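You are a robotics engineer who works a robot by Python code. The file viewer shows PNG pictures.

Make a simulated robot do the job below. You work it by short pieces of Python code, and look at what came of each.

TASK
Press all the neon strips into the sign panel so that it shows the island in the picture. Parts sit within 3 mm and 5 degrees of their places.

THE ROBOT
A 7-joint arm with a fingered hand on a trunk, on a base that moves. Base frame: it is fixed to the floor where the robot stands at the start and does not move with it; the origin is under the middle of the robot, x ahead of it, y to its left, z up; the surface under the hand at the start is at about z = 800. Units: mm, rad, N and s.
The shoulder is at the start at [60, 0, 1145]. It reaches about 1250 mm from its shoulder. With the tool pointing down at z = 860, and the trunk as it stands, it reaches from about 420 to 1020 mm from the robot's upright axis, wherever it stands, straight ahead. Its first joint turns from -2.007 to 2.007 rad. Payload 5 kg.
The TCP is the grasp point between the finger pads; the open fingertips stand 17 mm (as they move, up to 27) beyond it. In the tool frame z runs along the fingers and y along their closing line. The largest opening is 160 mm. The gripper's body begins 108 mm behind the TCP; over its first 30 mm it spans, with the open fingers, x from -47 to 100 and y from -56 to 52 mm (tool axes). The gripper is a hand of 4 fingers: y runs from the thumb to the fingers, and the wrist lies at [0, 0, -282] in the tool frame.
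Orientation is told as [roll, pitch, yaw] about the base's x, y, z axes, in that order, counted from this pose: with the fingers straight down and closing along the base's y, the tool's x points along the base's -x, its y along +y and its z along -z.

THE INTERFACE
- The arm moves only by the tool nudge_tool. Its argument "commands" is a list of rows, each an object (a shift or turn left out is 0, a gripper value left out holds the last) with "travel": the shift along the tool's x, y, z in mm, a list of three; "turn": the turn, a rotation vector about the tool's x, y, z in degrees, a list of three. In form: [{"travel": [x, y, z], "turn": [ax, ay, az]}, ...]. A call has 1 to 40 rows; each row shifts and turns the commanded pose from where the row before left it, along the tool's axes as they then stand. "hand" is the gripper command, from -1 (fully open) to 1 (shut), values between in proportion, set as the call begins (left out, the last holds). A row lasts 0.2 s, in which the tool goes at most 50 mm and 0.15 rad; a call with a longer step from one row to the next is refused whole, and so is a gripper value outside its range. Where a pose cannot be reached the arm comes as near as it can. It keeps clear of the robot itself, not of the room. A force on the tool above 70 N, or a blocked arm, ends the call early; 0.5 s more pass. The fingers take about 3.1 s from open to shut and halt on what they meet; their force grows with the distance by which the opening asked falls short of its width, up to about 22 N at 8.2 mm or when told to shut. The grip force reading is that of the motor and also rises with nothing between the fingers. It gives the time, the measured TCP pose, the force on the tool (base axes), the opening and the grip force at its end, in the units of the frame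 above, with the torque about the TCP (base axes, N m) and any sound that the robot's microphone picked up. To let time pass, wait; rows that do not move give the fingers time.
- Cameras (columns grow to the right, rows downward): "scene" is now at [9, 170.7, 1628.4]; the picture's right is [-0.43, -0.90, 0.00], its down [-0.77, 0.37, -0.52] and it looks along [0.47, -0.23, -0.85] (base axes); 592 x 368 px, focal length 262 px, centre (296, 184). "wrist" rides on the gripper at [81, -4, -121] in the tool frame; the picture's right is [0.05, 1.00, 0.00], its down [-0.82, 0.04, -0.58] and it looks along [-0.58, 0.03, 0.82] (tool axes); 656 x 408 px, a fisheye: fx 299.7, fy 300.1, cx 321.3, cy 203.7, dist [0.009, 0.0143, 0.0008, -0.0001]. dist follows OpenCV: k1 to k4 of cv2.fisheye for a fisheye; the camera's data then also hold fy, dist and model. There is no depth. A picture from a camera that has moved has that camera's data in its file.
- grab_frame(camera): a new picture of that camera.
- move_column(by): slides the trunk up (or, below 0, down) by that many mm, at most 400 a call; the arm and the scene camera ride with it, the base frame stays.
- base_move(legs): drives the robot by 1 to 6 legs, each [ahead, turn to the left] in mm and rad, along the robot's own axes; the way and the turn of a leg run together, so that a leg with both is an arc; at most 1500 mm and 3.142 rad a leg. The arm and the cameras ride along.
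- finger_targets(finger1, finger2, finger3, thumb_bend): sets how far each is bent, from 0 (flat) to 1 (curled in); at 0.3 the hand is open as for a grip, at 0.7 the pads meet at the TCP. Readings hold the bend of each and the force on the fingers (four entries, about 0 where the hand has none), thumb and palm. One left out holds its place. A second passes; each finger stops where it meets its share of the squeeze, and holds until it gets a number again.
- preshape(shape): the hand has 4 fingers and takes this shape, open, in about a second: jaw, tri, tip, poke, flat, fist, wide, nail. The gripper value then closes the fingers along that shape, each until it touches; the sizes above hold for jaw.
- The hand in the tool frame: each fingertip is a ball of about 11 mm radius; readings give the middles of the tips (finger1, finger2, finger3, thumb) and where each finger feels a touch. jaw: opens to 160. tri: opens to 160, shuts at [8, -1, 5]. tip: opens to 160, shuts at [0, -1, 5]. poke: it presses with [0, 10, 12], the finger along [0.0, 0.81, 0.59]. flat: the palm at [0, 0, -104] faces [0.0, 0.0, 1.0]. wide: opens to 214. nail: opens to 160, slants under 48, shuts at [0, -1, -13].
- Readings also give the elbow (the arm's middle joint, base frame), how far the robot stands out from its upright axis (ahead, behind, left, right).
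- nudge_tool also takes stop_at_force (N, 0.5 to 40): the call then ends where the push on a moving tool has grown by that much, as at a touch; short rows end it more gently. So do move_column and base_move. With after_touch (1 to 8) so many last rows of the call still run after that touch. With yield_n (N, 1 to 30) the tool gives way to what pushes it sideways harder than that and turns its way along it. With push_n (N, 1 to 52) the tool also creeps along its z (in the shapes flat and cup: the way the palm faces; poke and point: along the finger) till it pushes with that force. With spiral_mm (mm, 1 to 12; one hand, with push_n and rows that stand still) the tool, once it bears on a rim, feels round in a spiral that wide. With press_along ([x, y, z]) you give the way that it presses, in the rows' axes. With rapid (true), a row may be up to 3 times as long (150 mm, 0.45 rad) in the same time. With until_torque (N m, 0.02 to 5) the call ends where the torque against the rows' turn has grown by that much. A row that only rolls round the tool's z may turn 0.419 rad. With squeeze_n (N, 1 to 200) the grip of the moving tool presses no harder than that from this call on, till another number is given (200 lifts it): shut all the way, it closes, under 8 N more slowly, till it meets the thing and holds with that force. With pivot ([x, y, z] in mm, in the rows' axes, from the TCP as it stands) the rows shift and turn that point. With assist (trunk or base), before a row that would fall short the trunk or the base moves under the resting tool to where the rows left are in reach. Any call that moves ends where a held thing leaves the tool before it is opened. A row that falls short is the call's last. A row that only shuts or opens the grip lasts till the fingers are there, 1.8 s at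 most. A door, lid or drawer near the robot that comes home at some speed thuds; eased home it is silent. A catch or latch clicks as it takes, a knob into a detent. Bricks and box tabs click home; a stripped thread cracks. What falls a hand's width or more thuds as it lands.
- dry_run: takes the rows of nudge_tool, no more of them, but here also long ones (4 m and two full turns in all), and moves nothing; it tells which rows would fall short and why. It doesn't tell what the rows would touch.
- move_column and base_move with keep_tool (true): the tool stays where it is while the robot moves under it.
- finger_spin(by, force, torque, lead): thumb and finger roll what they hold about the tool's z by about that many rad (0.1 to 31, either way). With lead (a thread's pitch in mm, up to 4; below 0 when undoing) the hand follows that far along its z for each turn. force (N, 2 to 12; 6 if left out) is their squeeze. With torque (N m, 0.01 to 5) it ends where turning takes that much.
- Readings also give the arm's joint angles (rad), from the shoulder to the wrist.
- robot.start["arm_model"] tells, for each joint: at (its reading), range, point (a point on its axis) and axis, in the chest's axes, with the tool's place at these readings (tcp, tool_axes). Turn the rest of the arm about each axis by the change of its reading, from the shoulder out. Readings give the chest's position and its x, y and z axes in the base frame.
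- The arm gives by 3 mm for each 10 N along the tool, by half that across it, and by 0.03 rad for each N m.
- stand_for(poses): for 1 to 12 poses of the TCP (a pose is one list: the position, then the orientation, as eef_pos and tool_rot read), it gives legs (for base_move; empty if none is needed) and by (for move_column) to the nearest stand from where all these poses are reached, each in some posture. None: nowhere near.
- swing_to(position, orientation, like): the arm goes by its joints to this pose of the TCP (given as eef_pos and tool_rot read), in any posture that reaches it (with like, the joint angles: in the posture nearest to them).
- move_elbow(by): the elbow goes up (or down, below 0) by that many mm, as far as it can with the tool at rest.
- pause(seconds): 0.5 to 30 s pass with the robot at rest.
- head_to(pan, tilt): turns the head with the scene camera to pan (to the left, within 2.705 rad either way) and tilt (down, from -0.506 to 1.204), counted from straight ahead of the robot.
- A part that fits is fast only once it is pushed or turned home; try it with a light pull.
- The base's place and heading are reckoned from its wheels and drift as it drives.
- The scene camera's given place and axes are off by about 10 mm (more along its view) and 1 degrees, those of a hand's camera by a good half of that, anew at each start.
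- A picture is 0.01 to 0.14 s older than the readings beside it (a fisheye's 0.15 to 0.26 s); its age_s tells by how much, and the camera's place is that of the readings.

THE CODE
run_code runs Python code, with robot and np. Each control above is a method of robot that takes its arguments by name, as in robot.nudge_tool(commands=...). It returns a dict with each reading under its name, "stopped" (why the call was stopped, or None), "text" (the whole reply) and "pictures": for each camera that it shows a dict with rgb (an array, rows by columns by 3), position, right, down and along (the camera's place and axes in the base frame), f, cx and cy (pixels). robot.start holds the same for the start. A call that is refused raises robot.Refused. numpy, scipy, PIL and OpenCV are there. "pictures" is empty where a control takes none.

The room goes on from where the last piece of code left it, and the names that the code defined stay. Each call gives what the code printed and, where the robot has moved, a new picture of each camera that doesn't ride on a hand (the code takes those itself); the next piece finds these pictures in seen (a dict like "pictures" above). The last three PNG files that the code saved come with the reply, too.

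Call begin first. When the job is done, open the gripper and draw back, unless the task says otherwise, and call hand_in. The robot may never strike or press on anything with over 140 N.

Request:
begin()

```text
The code runs in /workdir/runs/start0.
clock: 0.0
eef_pos: [408.8, 354.2, 1082.2]
tool_rot: [0.0, 0.001, 0.0]
contact_force: [0.6, 1.3, -1.2]
torque: [0.0, -0.02, 0.01]
finger_gap: 159.8
finger_force: 0.1
shape: jaw
bend: [0.3, 0.3, 0.3, 0.3]
finger forces: [0.0, 0.0, 0.0, 0.0, 0.0, 0.0]
fingertips: [[29.5, 89.8, 7.8], [0.4, 89.8, 6.9], [-30.1, 89.2, 6.7], [-0.2, -90.8, 4.3]]
joint angles: [-0.415, 0.166, 0.414, 2.128, -0.087, 0.864, -0.689]
elbow: [163.1, 65.2, 1629.2]
trunk travel left (down, up): [-500.0, 490.0]
robot x, y, heading: [-0.7, 2.5, -0.002]
stands out: [475.0, 310.0, 457.0, 350.0]
chest position: [0.4, -0.7, 1143.9]
chest axes: [[1.0, 0.0, 0.0], [0.0, 1.0, -0.0002], [0.0, 0.0002, 1.0]]
head pan, tilt: [-0.443, 1.019]
at 0 s; pictures: scene
```

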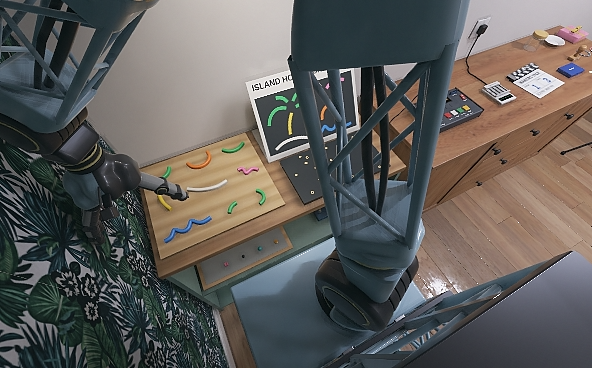

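```python
import json
from PIL import Image
for k,v in robot.start.items():
    if k!='pictures': print(k, ':', v if k!='text' else '')
p=robot.start['pictures']
for c in p:
    print(c,{k:(v if k!='rgb' else v.shape) for k,v in p[c].items()})
w=robot.grab_frame(camera='wrist')
print(w.keys())
pw=w['pictures']['wrist']
print({k:(v if k!='rgb' else v.shape) for k,v in pw.items()})
Image.fromarray(pw['rgb']).resize((1312,816),Image.LANCZOS).save('w.png')
Image.fromarray(p['scene']['rgb']).resize((1776,1104),Image.LANCZOS).save('s.png')
```

```text
stopped : None
text : 
clock : 0.0
eef_pos : [408.8, 354.2, 1082.2]
tool_rot : [0.0, 0.001, 0.0]
contact_force : [0.6, 1.3, -1.2]
torque : [0.0, -0.02, 0.01]
finger_gap : 159.8
finger_force : 0.1
shape : jaw
bend : [0.3, 0.3, 0.3, 0.3]
finger forces : [0.0, 0.0, 0.0, 0.0, 0.0, 0.0]
fingertips : [[29.5, 89.8, 7.8], [0.4, 89.8, 6.9], [-30.1, 89.2, 6.7], [-0.2, -90.8, 4.3]]
joint angles : [-0.415, 0.166, 0.414, 2.128, -0.087, 0.864, -0.689]
elbow : [163.1, 65.2, 1629.2]
trunk travel left (down, up) : [-500.0, 490.0]
robot x, y, heading : [-0.7, 2.5, -0.002]
stands out : [475.0, 310.0, 457.0, 350.0]
chest position : [0.4, -0.7, 1143.9]
chest axes : [[1.0, 0.0, 0.0], [0.0, 1.0, -0.0002], [0.0, 0.0002, 1.0]]
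head pan, tilt : [-0.443, 1.019]
arm_model : {'at': [-0.41486, 0.16616, 0.41364, 2.12773, -0.08779, 0.86341, -0.6901], 'range': [[-1.95477, 1.95477], [-0.31416, 2.70526], [-2.56563, 2.56563], [0.03491, 2.56563], [-2.86234, 2.86234], [-2.00713, 2.00713], [-3.00197, 3.00197]], 'point': [[60.0, -0.2, -99.9], [60.0, -0.2, 0.1], [82.6, 9.8, 147.8], [164.2, 64.6, 485.9], [256.3, 170.2, 422.8], [407.9, 353.8, 219.2], [407.9, 353.8, 149.2]], 'axis': [[0.0, 0.0002, -1.0], [-0.4031, 0.9152, 0.0001], [0.1513, 0.0665, 0.9863], [-0.7319, 0.6782, 0.0665], [0.484, 0.5861, -0.6498], [-0.7711, 0.6367, -0.0001], [0.0002, 0.0, -1.0]], 'slides': [False, False, False, False, False, False, False], 'tcp': [408.0, 353.8, -62.5], 'tool_axes': [[-1.0, 0.0, -0.0002], [0.0, 1.0, 0.0], [0.0002, 0.0, -1.0]]}
scene {'position': array([   9. ,  170.7, 1628.4]), 'right': array([-4.294e-01, -9.031e-01,  2.000e-04]), 'down': array([-0.7694,  0.3658, -0.5237]), 'along': array([ 0.4729, -0.225 , -0.8519]), 'f': 262.0, 'cx': 296.0, 'cy': 184.0, 'age_s': 0.041, 'rgb': (368, 592, 3)}
wrist {'position': array([ 326.1,  350. , 1204. ]), 'right': array([-0.0509,  0.9987,  0.0016]), 'down': array([0.8157, 0.0406, 0.5769]), 'along': array([ 0.5762,  0.0307, -0.8167]), 'f': 299.7, 'cx': 321.3, 'cy': 203.7, 'fy': 300.1, 'dist': array([ 0.009 ,  0.0143,  0.0008, -0.0001]), 'model': 'fisheye', 'age_s': 0.243, 'rgb': (408, 656, 3)}
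dict_keys(['stopped', 'text', 'taken', 'pictures'])
{'position': array([ 326.1,  350. , 1204. ]), 'right': array([-0.0509,  0.9987,  0.0016]), 'down': array([0.8157, 0.0406, 0.5769]), 'along': array([ 0.5762,  0.0307, -0.8167]), 'f': 299.7, 'cx': 321.3, 'cy': 203.7, 'fy': 300.1, 'dist': array([ 0.009 ,  0.0143,  0.0008, -0.0001]), 'model': 'fisheye', 'age_s': 0.243, 'rgb': (408, 656, 3)}
at 0 s; pictures: w.png, s.png
```

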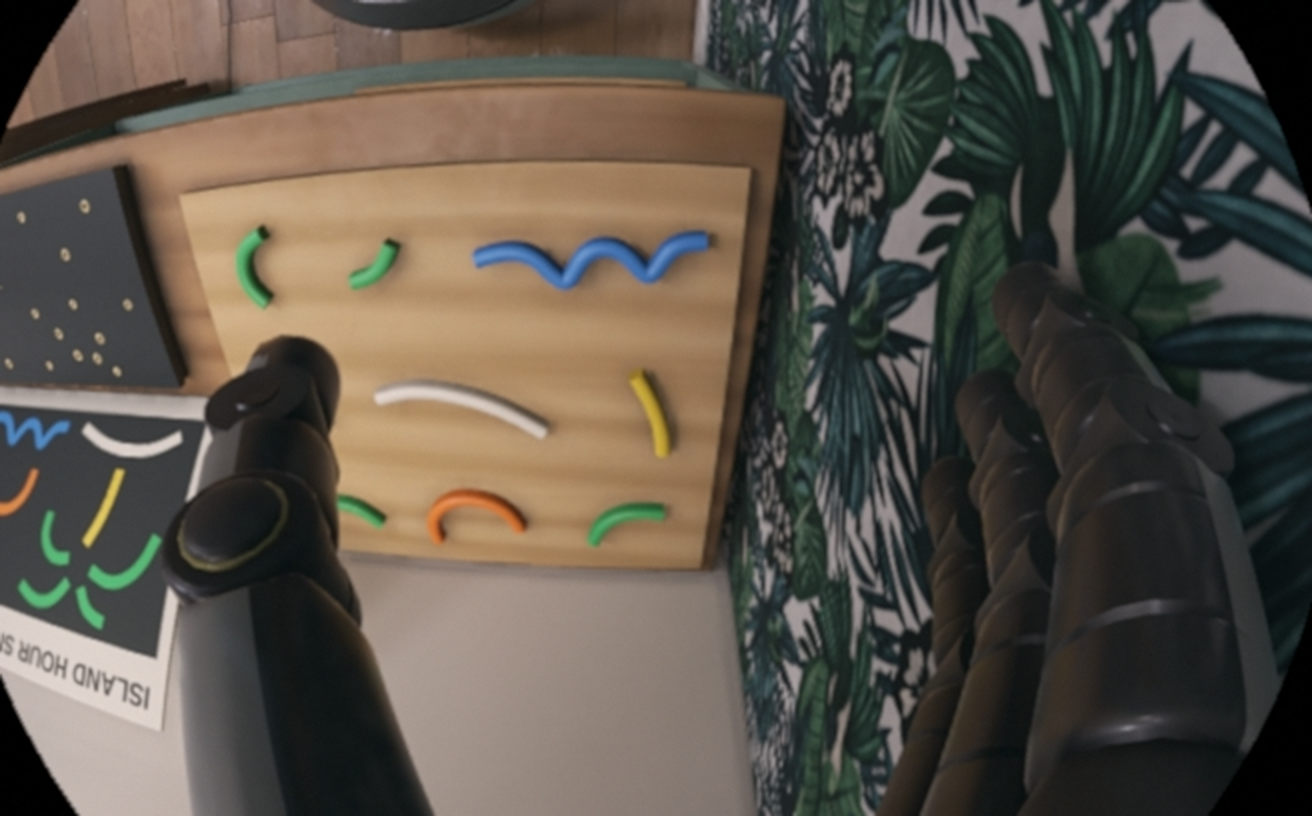

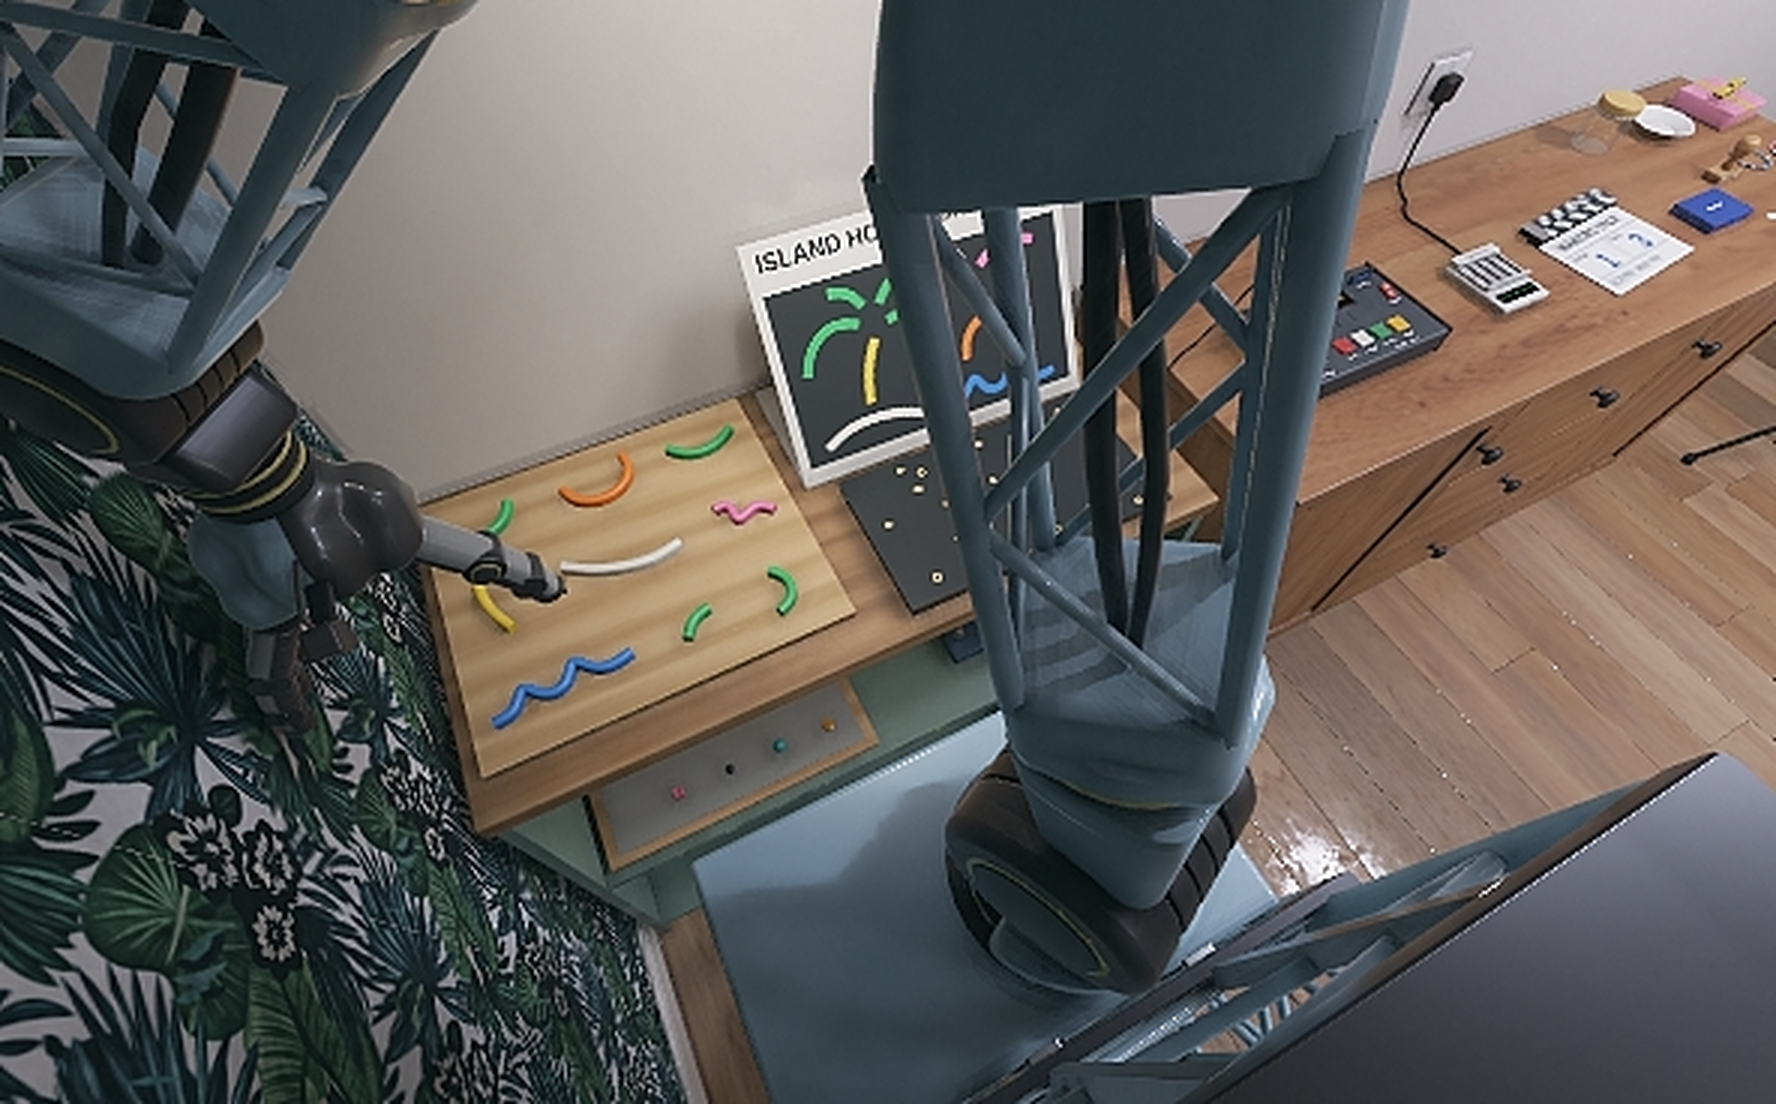

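```python
import cv2, pickle, os
from scipy.spatial.transform import Rotation as Rot
from PIL import ImageDraw
np.set_printoptions(precision=2,suppress=True,linewidth=160)
R0=np.diag([-1.,1,-1])
def rot2R(r): return Rot.from_euler('xyz',r).as_matrix()@R0
def R2rot(R): return Rot.from_matrix(R@R0.T).as_euler('xyz')
def camR(c): 
    M=np.array([c['right'],c['down'],c['along']]).T
    u,s,vt=np.linalg.svd(M); return u@vt
def rays_cam(c,uv):
    uv=np.atleast_2d(np.array(uv,float))
    if c.get('model')=='fisheye':
        x=(uv[:,0]-c['cx'])/c['f']; y=(uv[:,1]-c['cy'])/c['fy']
        td=np.hypot(x,y); t=td.copy(); k=c['dist']
        for i in range(10):
            t=td/(1+k[0]*t**2+k[1]*t**4+k[2]*t**6+k[3]*t**8)
        s=np.sin(t)/np.maximum(td,1e-9)
        return np.stack([x*s,y*s,np.cos(t)],1)
    d=np.stack([(uv[:,0]-c['cx'])/c['f'],(uv[:,1]-c['cy'])/c['f'],np.ones(len(uv))],1)
    return d/np.linalg.norm(d,axis=1,keepdims=True)
def rays(c,uv): return rays_cam(c,uv)@camR(c).T
def unproj(c,uv,z):
    d=rays(c,uv); p=np.array(c['position'])
    return p+d*((z-p[2])/d[:,2])[:,None]
def proj_cam(c,q):
    if c.get('model')=='fisheye':
        r=np.hypot(q[:,0],q[:,1]); t=np.arctan2(r,q[:,2]); k=c['dist']
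        td=t*(1+k[0]*t**2+k[1]*t**4+k[2]*t**6+k[3]*t**8)
        s=td/np.maximum(r,1e-9)
        return np.stack([c['cx']+c['f']*q[:,0]*s,c['cy']+c['fy']*q[:,1]*s],1)
    return np.stack([c['cx']+c['f']*q[:,0]/q[:,2],c['cy']+c['f']*q[:,1]/q[:,2]],1)
def proj(c,P):
    P=np.atleast_2d(np.array(P,float))
    return proj_cam(c,(P-np.array(c['position']))@camR(c))
def ortho(c,x0,x1,y0,y1,z,res=2):
    # top view: up = +x, left = +y
    xs=np.arange(x1,x0,-1/res); ys=np.arange(y1,y0,-1/res)
    X,Y=np.meshgrid(xs,ys,indexing='ij')
    uv=proj(c,np.stack([X.ravel(),Y.ravel(),np.full(X.size,z)],1)).astype(np.float32)
    return cv2.remap(c['rgb'],uv[:,0].reshape(X.shape),uv[:,1].reshape(X.shape),cv2.INTER_CUBIC)
def gridded(im,x0,x1,y0,y1,res,step=50):
    I=Image.fromarray(im); d=ImageDraw.Draw(I)
    for x in np.arange(np.ceil(x0/step)*step,x1,step):
        r=(x1-x)*res; d.line([(0,r),(12,r)],fill=(255,0,0)); d.text((14,r-5),str(int(x)),fill=(255,0,0))
        for y in np.arange(np.ceil(y0/step)*step,y1,step):
            cc=(y1-y)*res; d.line([(cc-2,r),(cc+2,r)],fill=(255,0,0)); d.line([(cc,r-2),(cc,r+2)],fill=(255,0,0))
    for y in np.arange(np.ceil(y0/step)*step,y1,step):
        cc=(y1-y)*res; d.line([(cc,0),(cc,12)],fill=(255,0,0)); d.text((cc-8,14),str(int(y)),fill=(255,0,0))
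    return I
def save_ortho(c,name,x0,x1,y0,y1,z,res=2,step=50):
    gridded(ortho(c,x0,x1,y0,y1,z,res),x0,x1,y0,y1,res,step).save(name)
ps=robot.start['pictures']['scene']
save_ortho(ps,'a.png',200,800,-450,600,800,1.4)
save_ortho(pw,'b.png',200,800,-450,600,800,1.4)
```

```text
at 0 s; pictures: a.png, b.png
```

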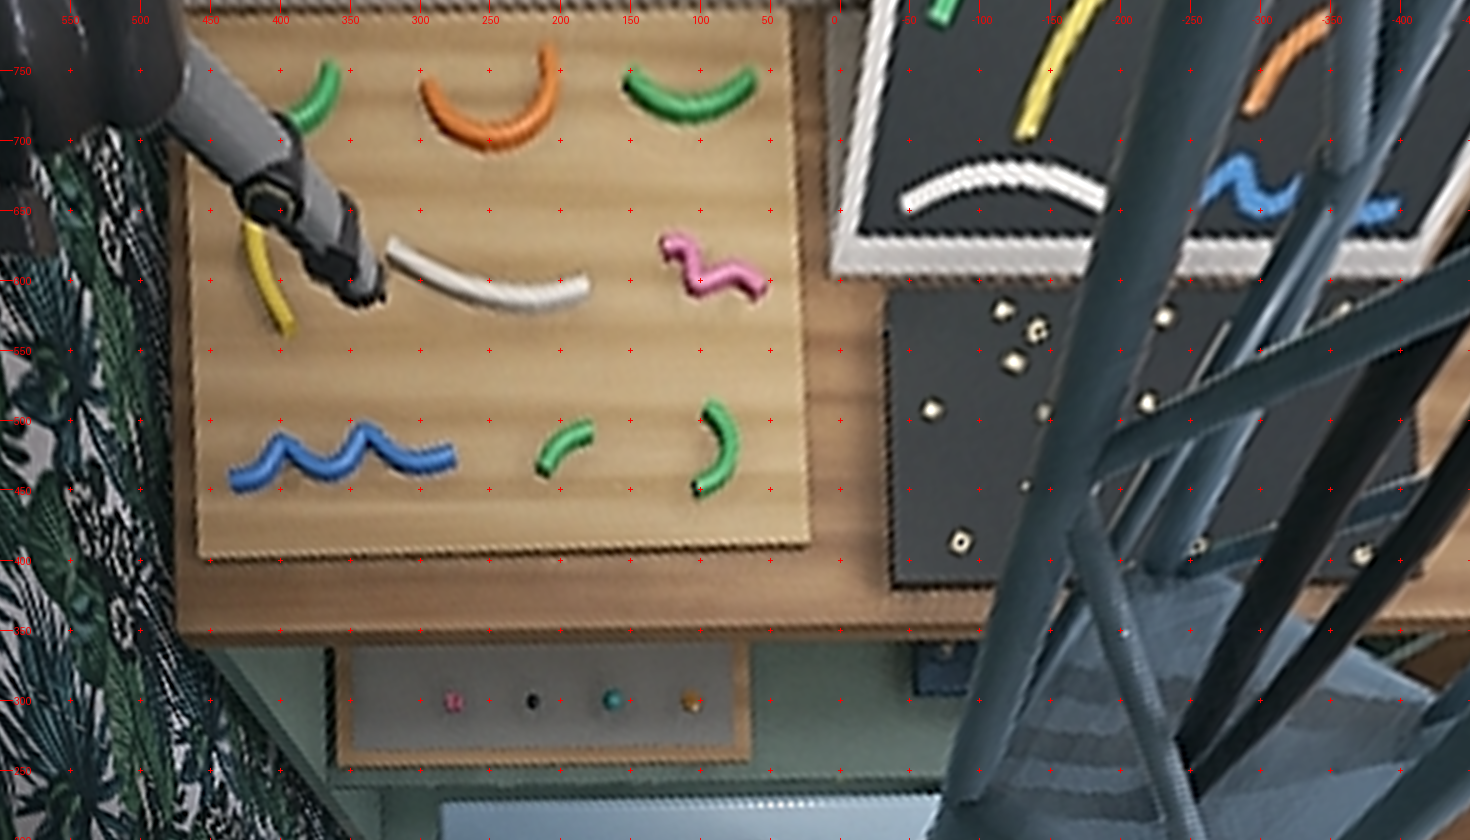

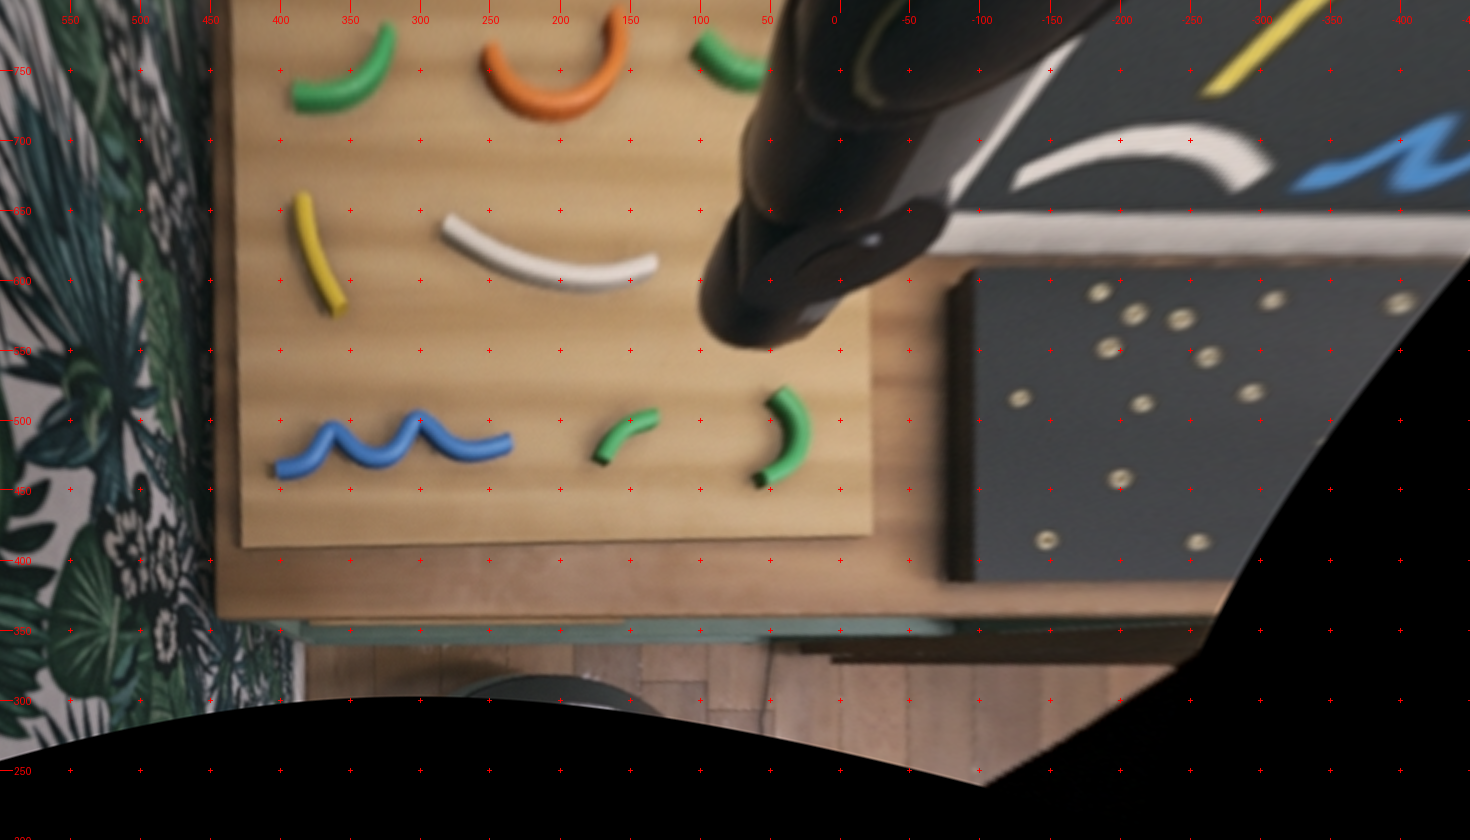

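```python
print('wall floor', unproj(ps,[[665/3,1000/3],[695/3,1100/3]],0), unproj(pw,[[700/2,10/2],[698/2,50/2]],0))
S={'last':robot.start}
LOG=[]
def upd(r):
    if 'eef_pos' in r: S['last']=r
    return r
def cur():
    r=S['last']; return np.array(r['eef_pos'],float), rot2R(r['tool_rot'])
def brief(r):
    print('t',r.get('clock'),'pos',r['eef_pos'],'rot',r['tool_rot'],'F',r['contact_force'],'T',r.get('torque'),'gap',r['finger_gap'],'gf',r['finger_force'],'stop',r['stopped'], {k:v for k,v in r.items() if 'sound' in k or 'heard' in k})
def mkrows(p0,Ra,p1,Rb,step=40,astep=0.12):
    rv=Rot.from_matrix(Ra.T@Rb).as_rotvec()
    n=int(max(1,np.ceil(np.linalg.norm(p1-p0)/step),np.ceil(np.linalg.norm(rv)/astep)))
    rows=[];R=Ra.copy()
    for i in range(n):
        rows.append({'travel':[float(v) for v in R.T@((p1-p0)/n)],'turn':[float(v) for v in np.degrees(rv/n)]})
        R=R@Rot.from_rotvec(rv/n).as_matrix()
    return rows
def goto(p,R=None,step=40,astep=0.12,quiet=False,**kw):
    p0,Ra=cur()
    if R is None: R=Ra
    rows=mkrows(p0,Ra,np.array(p,float),R,step,astep)
    r=upd(robot.nudge_tool(commands=rows,**kw))
    if not quiet or r['stopped']: brief(r)
    return r
def dry(p,R):
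    p0,Ra=cur()
    return robot.dry_run(commands=mkrows(p0,Ra,np.array(p,float),R))['text']
SHOTS=[]
def shot(cam='wrist',tag=''):
    r=upd(robot.pause(seconds=0.5))
    c=dict(robot.grab_frame(camera=cam)['pictures'][cam])
    c['tcp']=np.array(r['eef_pos'],float); c['rot']=np.array(r['tool_rot'],float); c['tag']=tag; c['cam']=cam
    c['tips']=np.array(r['fingertips']); c['q']=np.array(r['joint angles'])
    SHOTS.append(c); return c
def show(c,name,s=2):
    im=Image.fromarray(c['rgb']); im.resize((int(im.width*s),int(im.height*s)),Image.LANCZOS).save(name)
r=goto([430,200,1082],R0)
print(r['text'])
c=shot(); show(c,'a.png')
```

```text
wall floor [[230.08 509.95   0.  ]
 [ 65.07 507.53   0.  ]] [[267.12 455.9    0.  ]
 [345.99 457.74   0.  ]]
t 1.3 pos [428.3, 198.0, 1081.5] rot [0.002, 0.001, 0.003] F [1.0, -0.3, -0.4] T [-0.01, 0.02, -0.01] gap 159.8 gf 0.0 stop None {}
clock: 1.3
eef_pos: [428.3, 198.0, 1081.5]
tool_rot: [0.002, 0.001, 0.003]
contact_force: [1.0, -0.3, -0.4]
torque: [-0.01, 0.02, -0.01]
finger_gap: 159.8
finger_force: 0.0
shape: jaw
bend: [0.3, 0.3, 0.3, 0.3]
finger forces: [0.1, 0.1, 0.0, 0.0, 0.0, 0.0]
fingertips: [[29.9, 90.0, 6.0], [0.7, 89.8, 6.1], [-29.7, 89.5, 5.8], [-0.2, -90.8, 4.3]]
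joint angles: [-0.204, 0.012, 0.286, 2.304, 0.0, 0.824, -1.082]
elbow: [104.3, 21.8, 1645.5]
joints allow a turn about the tool's z of: [4.014, -1.92]
trunk travel left (down, up): [-500.0, 490.0]
robot x, y, heading: [-0.7, 2.5, -0.002]
stands out: [496.0, 310.0, 350.0, 350.0]
chest position: [0.5, -0.4, 1143.9]
chest axes: [[1.0, 0.0001, -0.0001], [-0.0001, 1.0, -0.0005], [0.0001, 0.0005, 1.0]]
head pan, tilt: [-0.443, 1.019]
at 2 s; pictures: scene, a.png
```

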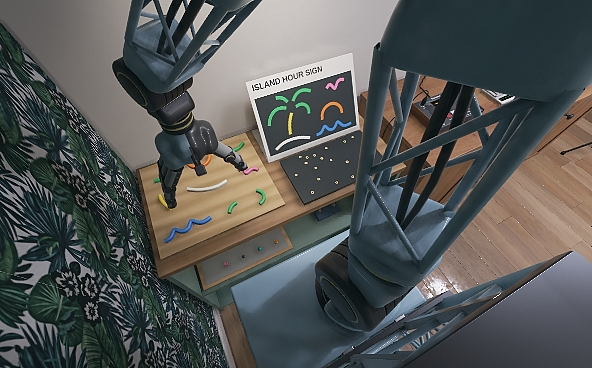

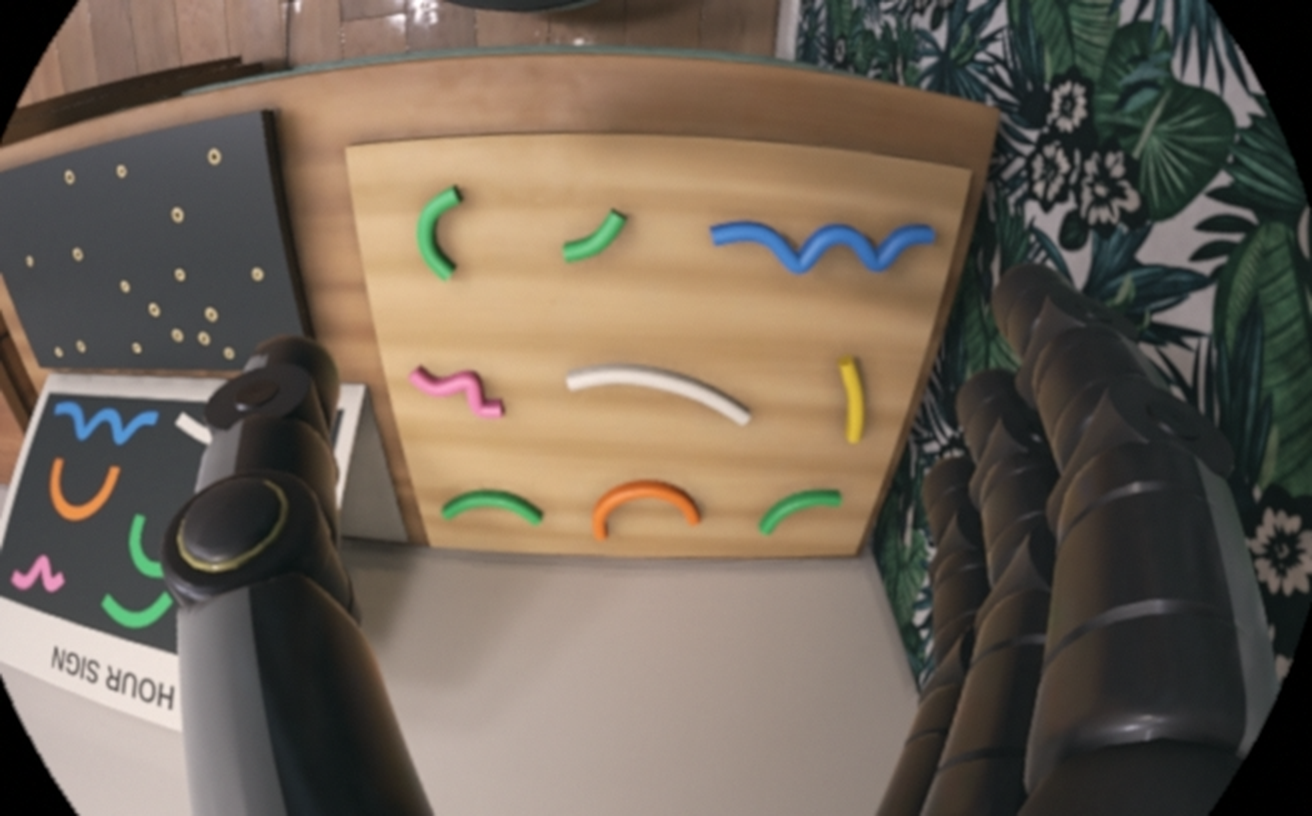

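```python
goto([430,0,1082],R0); c=shot()
goto([430,-220,1082],R0); c=shot(); show(c,'a.png')
goto([500,-220,980],R0); c=shot(); show(c,'b.png')
```

```text
t 3.3 pos [430.6, 4.7, 1082.8] rot [0.007, 0.0, 0.0] F [-0.1, 0.0, 0.0] T [-0.06, -0.03, 0.0] gap 159.8 gf 0.1 stop None {}
t 5.4 pos [428.6, -221.8, 1086.2] rot [0.006, 0.0, 0.001] F [0.6, 0.8, -0.9] T [-0.03, -0.01, 0.01] gap 159.8 gf 0.1 stop None {}
t 7.1 pos [500.2, -221.1, 975.4] rot [-0.001, 0.004, 0.0] F [-0.4, -0.5, 0.7] T [0.0, 0.01, 0.01] gap 159.8 gf 0.1 stop None {}
at 8 s; pictures: scene, a.png, b.png
```

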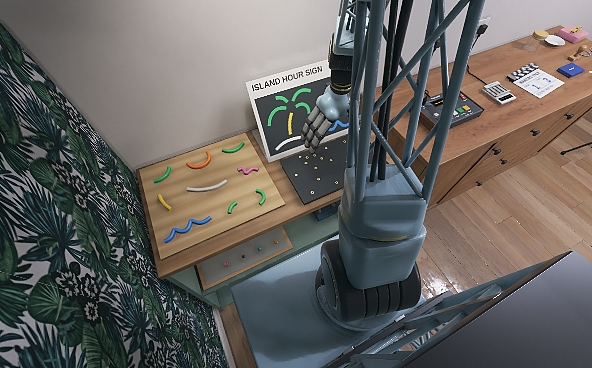

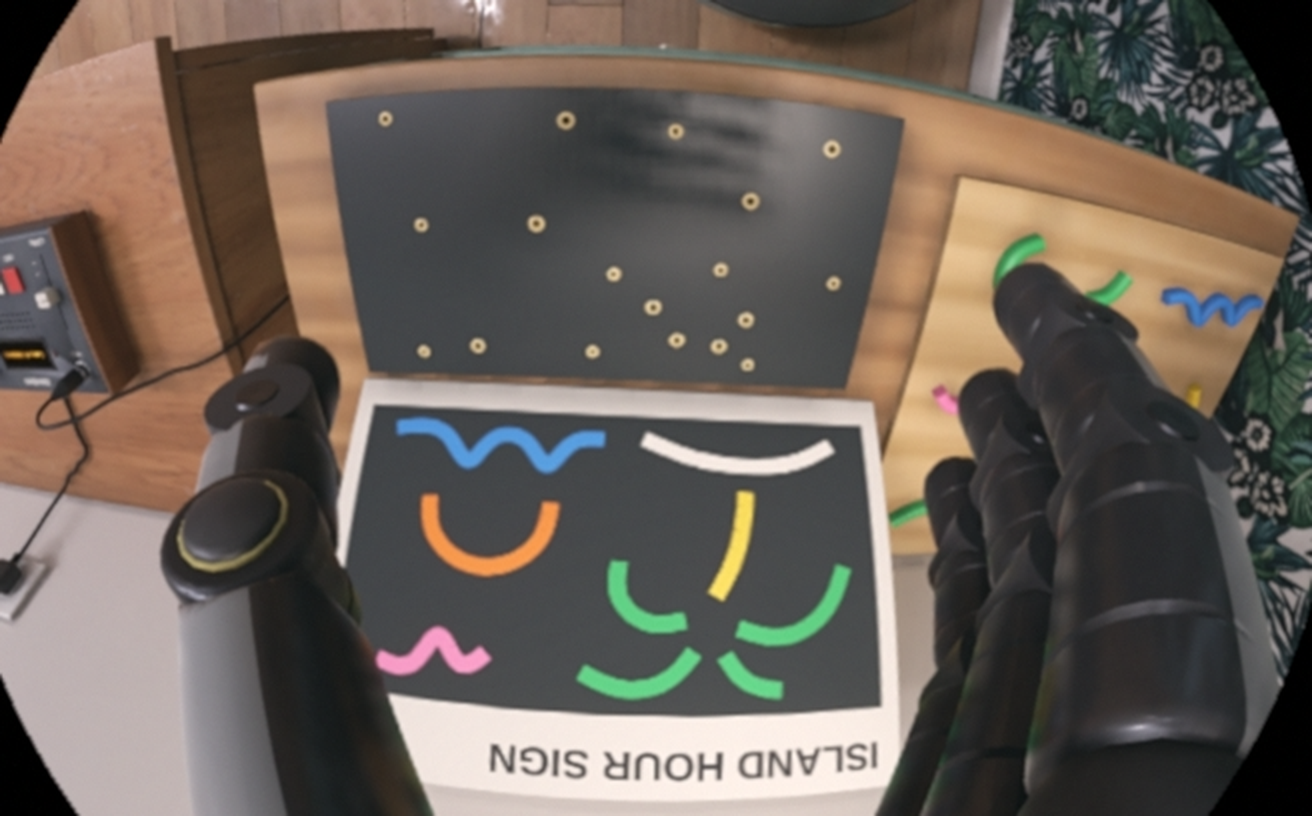

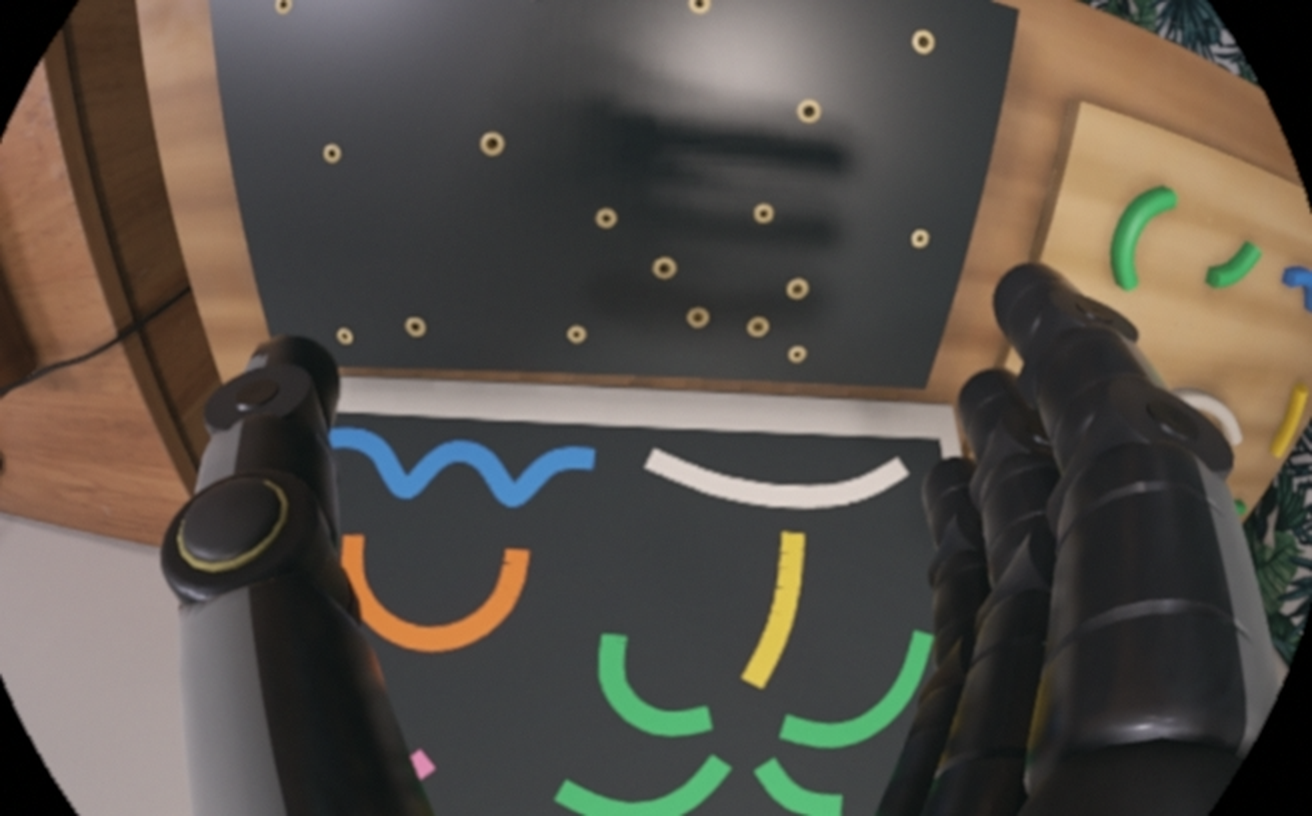

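```python
for c in SHOTS: print(c['tcp'],c['rot'],c['position'])
def RY(yaw,tilt=0):
    # yaw in deg about base z; tilt in deg about tool y
    return Rot.from_euler('z',yaw,degrees=True).as_matrix()@R0@Rot.from_euler('y',tilt,degrees=True).as_matrix()
print(RY(0,30)[:,2], RY(0,30)@np.array([-0.58,0.03,0.82]))
for p,R in [([480,-220,1000],RY(0,30)),([480,-150,1000],RY(-60,0)),([480,-130,1000],RY(-90,0)),([480,-300,1000],RY(60,0)),([480,-320,1000],RY(90,0))]:
    print(dry(p,R))
```

```text
[ 428.4  197.5 1081.6] [-0. -0.  0.] [ 346.4  193.6 1203.1]
[ 430.3    4.2 1082.4] [ 0. -0.  0.] [ 348.    -0.5 1204.1]
[ 428.5 -221.9 1085.9] [0. 0. 0.] [ 345.6 -225.8 1207.4]
[ 500.5 -221.2  975.5] [0. 0. 0.] [ 419.4 -225.2 1097.4]
[-0.5   0.   -0.87] [ 0.09  0.03 -1.  ]
every row is in reach
fingertips at the last pose, as now bent (base frame): [[452.0, -130.0, 1010.0], [478.0, -130.0, 995.0], [504.0, -130.0, 980.0], [479.0, -312.0, 997.0]]
every row is in reach
fingertips at the last pose, as now bent (base frame): [[544.0, -79.0, 994.0], [559.0, -105.0, 994.0], [574.0, -131.0, 994.0], [401.0, -195.0, 997.0]]
every row is in reach
fingertips at the last pose, as now bent (base frame): [[571.0, -100.0, 994.0], [571.0, -130.0, 994.0], [571.0, -160.0, 994.0], [389.0, -129.0, 996.0]]
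every row is in reach
fingertips at the last pose, as now bent (base frame): [[388.0, -280.0, 995.0], [403.0, -254.0, 995.0], [418.0, -228.0, 995.0], [560.0, -346.0, 997.0]]
every row is in reach
fingertips at the last pose, as now bent (base frame): [[390.0, -349.0, 996.0], [391.0, -319.0, 996.0], [391.0, -289.0, 996.0], [573.0, -320.0, 997.0]]
at 8 s; pictures: scene
```

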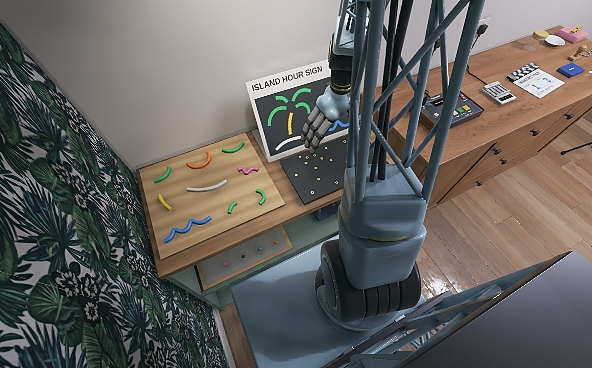

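```python
def tri(obs):
    A=np.zeros((3,3));b=np.zeros(3)
    for c,uv in obs:
        d=rays(c,uv)[0];M=np.eye(3)-np.outer(d,d);A+=M;b+=M@np.array(c['position'])
    P=np.linalg.solve(A,b)
    return P,np.array([np.linalg.norm(proj(c,P)[0]-uv) for c,uv in obs])
h=lambda u,v:(np.array([u,v])+0.5)/2-0.5
s0,s1,s2,s3=SHOTS[:4]
print('hole',tri([(s0,h(214,156)),(s2,h(831,149)),(s3,h(923,41))]))
print('hole',tri([(s0,h(229,353)),(s2,h(747,365)),(s3,h(797,354))]))
print('card top left',tri([(pw,h(160,728)),(s2,h(899,776)),(ps,(np.array([737,246])+.5)/3-.5)]))
print('card dark top left',tri([(pw,h(157,657)),(s2,h(881,706))]))
print('card bot left',tri([(s0,h(364,385)),(s2,h(872,402)),(s3,h(955,405))]))
print('board corner',tri([(pw,h(181,194)),(s0,h(346,147)),(s2,h(960,177)),(s3,h(1081,102))]))
print('board corner',tri([(pw,h(751,168)),(s0,h(971,171)),(s2,h(1284,258))]))
print('table corner',tri([(pw,h(785,98)),(s0,h(998,106)),(s2,h(1304,218))]))
show(s1,'a.png')
```

```text
hole (array([ 404.82, -104.81,  835.36]), array([0.82, 0.78, 0.31]))
hole (array([ 566.63, -138.41,  835.87]), array([0.78, 0.64, 0.39]))
card top left (array([ 752.09,  -11.34, 1072.3 ]), array([5.15, 6.52, 4.67]))
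card dark top left (array([ 726.11,  -35.35, 1025.56]), array([0.11, 0.13]))
card bot left (array([604.58, -22.37, 819.48]), array([0.99, 0.53, 0.76]))
board corner (array([412.03,  -1.29, 821.37]), array([0.84, 1.07, 1.19, 0.46]))
board corner (array([403.38, 423.08, 822.2 ]), array([1.07, 1.29, 1.42]))
table corner (array([355.8 , 439.72, 815.94]), array([1.84, 2.01, 0.91]))
at 8 s; pictures: a.png
```

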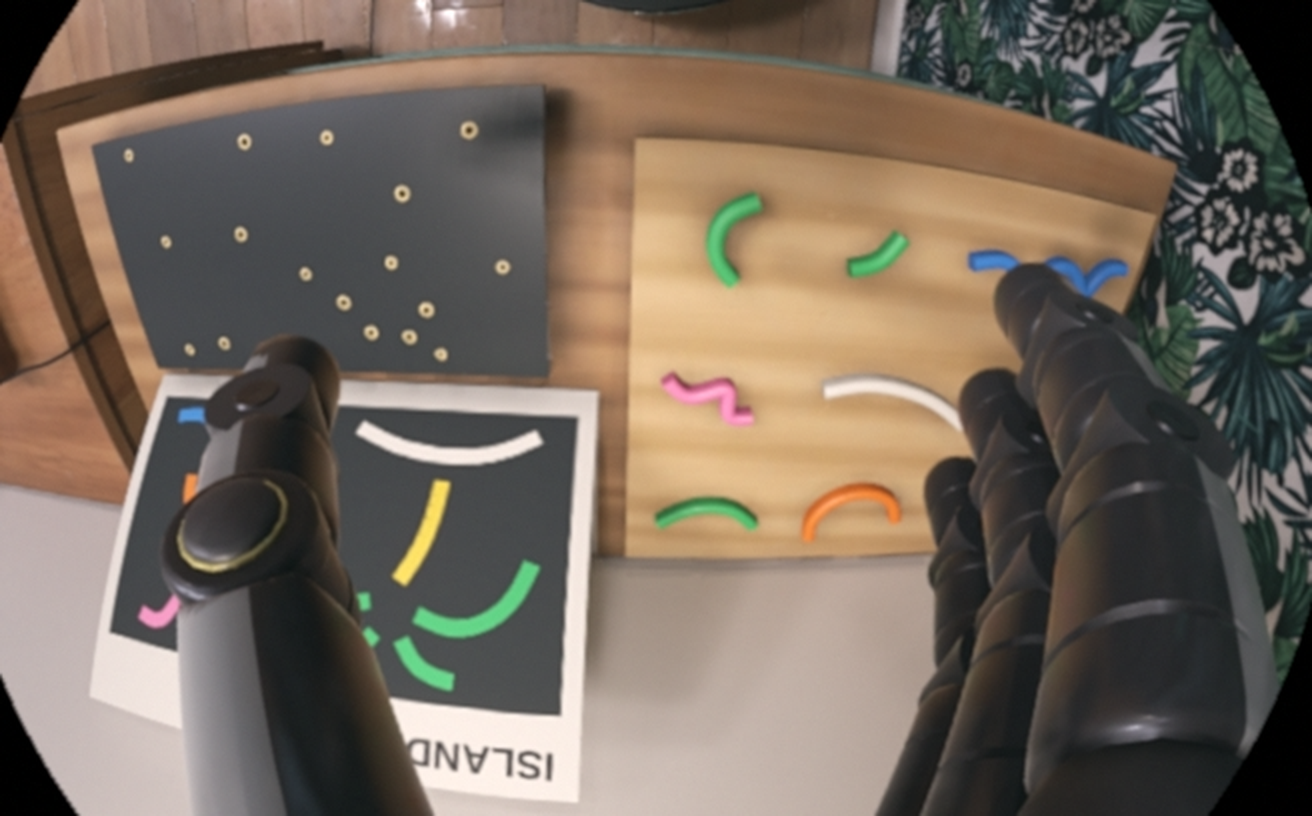

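```python
S['cmd']=(np.array([500,-220,975.5]),R0.copy())
def goto(p,R=None,step=40,astep=0.12,quiet=False,fromcmd=False,**kw):
    p0,Ra=S['cmd'] if fromcmd else cur()
    if R is None: R=S['cmd'][1]
    rows=mkrows(p0,Ra,np.array(p,float),R,step,astep)
    r=upd(robot.nudge_tool(commands=rows,**kw))
    S['cmd']=(np.array(p,float),R.copy())
    if not quiet or r['stopped']: brief(r)
    return r
for p,R in [([440,-220,980],RY(0,25)),([470,-180,980],RY(-45,10)),([480,-200,980],RY(-90,0)),([480,-260,940],RY(-90,15)),([460,-220,1000],RY(0,0)),([470,-260,980],RY(45,10)),([480,-260,980],RY(88,0)),([480,-190,940],RY(88,15)),([470,-220,1000],RY(20,0))]:
    goto(p,R,fromcmd=True); c=shot(); print('   ',c['tcp']-p, np.degrees(Rot.from_matrix(rot2R(c['rot'])@R.T).as_rotvec()))
def montage(cs,name,cols=3):
    rows=int(np.ceil(len(cs)/cols)); M=np.zeros((rows*408,cols*656,3),np.uint8)
    for i,c in enumerate(cs): M[i//cols*408:(i//cols+1)*408,i%cols*656:(i%cols+1)*656]=c['rgb']
    Image.fromarray(M).save(name)
montage(SHOTS[4:],'a.png')
```

```text
t 8.9 pos [441.0, -222.7, 980.7] rot [0.004, 0.436, -0.006] F [-1.0, -0.5, -0.2] T [0.04, -0.01, -0.02] gap 159.8 gf 0.0 stop None {}
    [ 1.3 -2.8  0.6] [ 0.21 -0.02 -0.44]
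t 11.1 pos [473.2, -182.6, 982.0] rot [-0.002, 0.176, -0.791] F [-0.6, 0.8, 0.5] T [-0.01, 0.02, -0.01] gap 159.8 gf 0.1 stop None {}
    [ 1.  -2.1  1. ] [-0.02  0.14 -0.24]
t 13.4 pos [482.5, -201.3, 980.1] rot [0.001, 0.003, -1.574] F [0.3, -0.7, 0.2] T [0.01, -0.01, 0.01] gap 159.8 gf 0.0 stop None {}
    [ 2.5 -0.8  0.4] [ 0.17 -0.06 -0.01]
t 15.0 pos [483.5, -260.7, 942.0] rot [0.002, 0.263, -1.571] F [0.0, -0.9, -0.3] T [-0.01, -0.02, -0.01] gap 159.8 gf 0.0 stop None {}
    [ 2.3 -2.  -0.1] [-0.05 -0.11 -0.21]
t 18.7 pos [460.8, -220.9, 1001.2] rot [0.002, 0.005, -0.004] F [0.3, 0.5, -0.5] T [0.04, 0.05, 0.01] gap 159.8 gf 0.0 stop None {}
    [ 0.7 -0.7  1.6] [ 0.    0.17 -0.23]
t 21.1 pos [470.7, -260.6, 981.0] rot [-0.001, 0.172, 0.78] F [-0.2, -0.9, 0.5] T [-0.03, 0.0, 0.03] gap 159.8 gf 0.1 stop None {}
    [ 0.2 -0.7  2.2] [ 0.14 -0.22 -0.18]
t 24.2 pos [480.3, -260.9, 981.6] rot [0.002, 0.0, 1.532] F [-0.2, 0.2, -0.4] T [-0.03, 0.0, 0.02] gap 159.8 gf 0.1 stop None {}
    [ 2.3 -1.2  0.5] [-0.   -0.06 -0.39]
t 25.8 pos [479.5, -189.3, 939.8] rot [-0.001, 0.262, 1.532] F [0.0, -0.4, 0.3] T [0.01, -0.04, 0.02] gap 159.8 gf 0.1 stop None {}
    [-0.1  1.  -0.3] [ 0.1  -0.   -0.11]
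t 28.9 pos [471.0, -219.8, 1000.6] rot [-0.004, -0.001, 0.346] F [0.5, 0.4, -0.7] T [0.0, 0.02, 0.0] gap 159.8 gf 0.1 stop None {}
    [1.  0.5 0.5] [-0.1  -0.22 -0.  ]
at 29 s; pictures: scene, a.png
```

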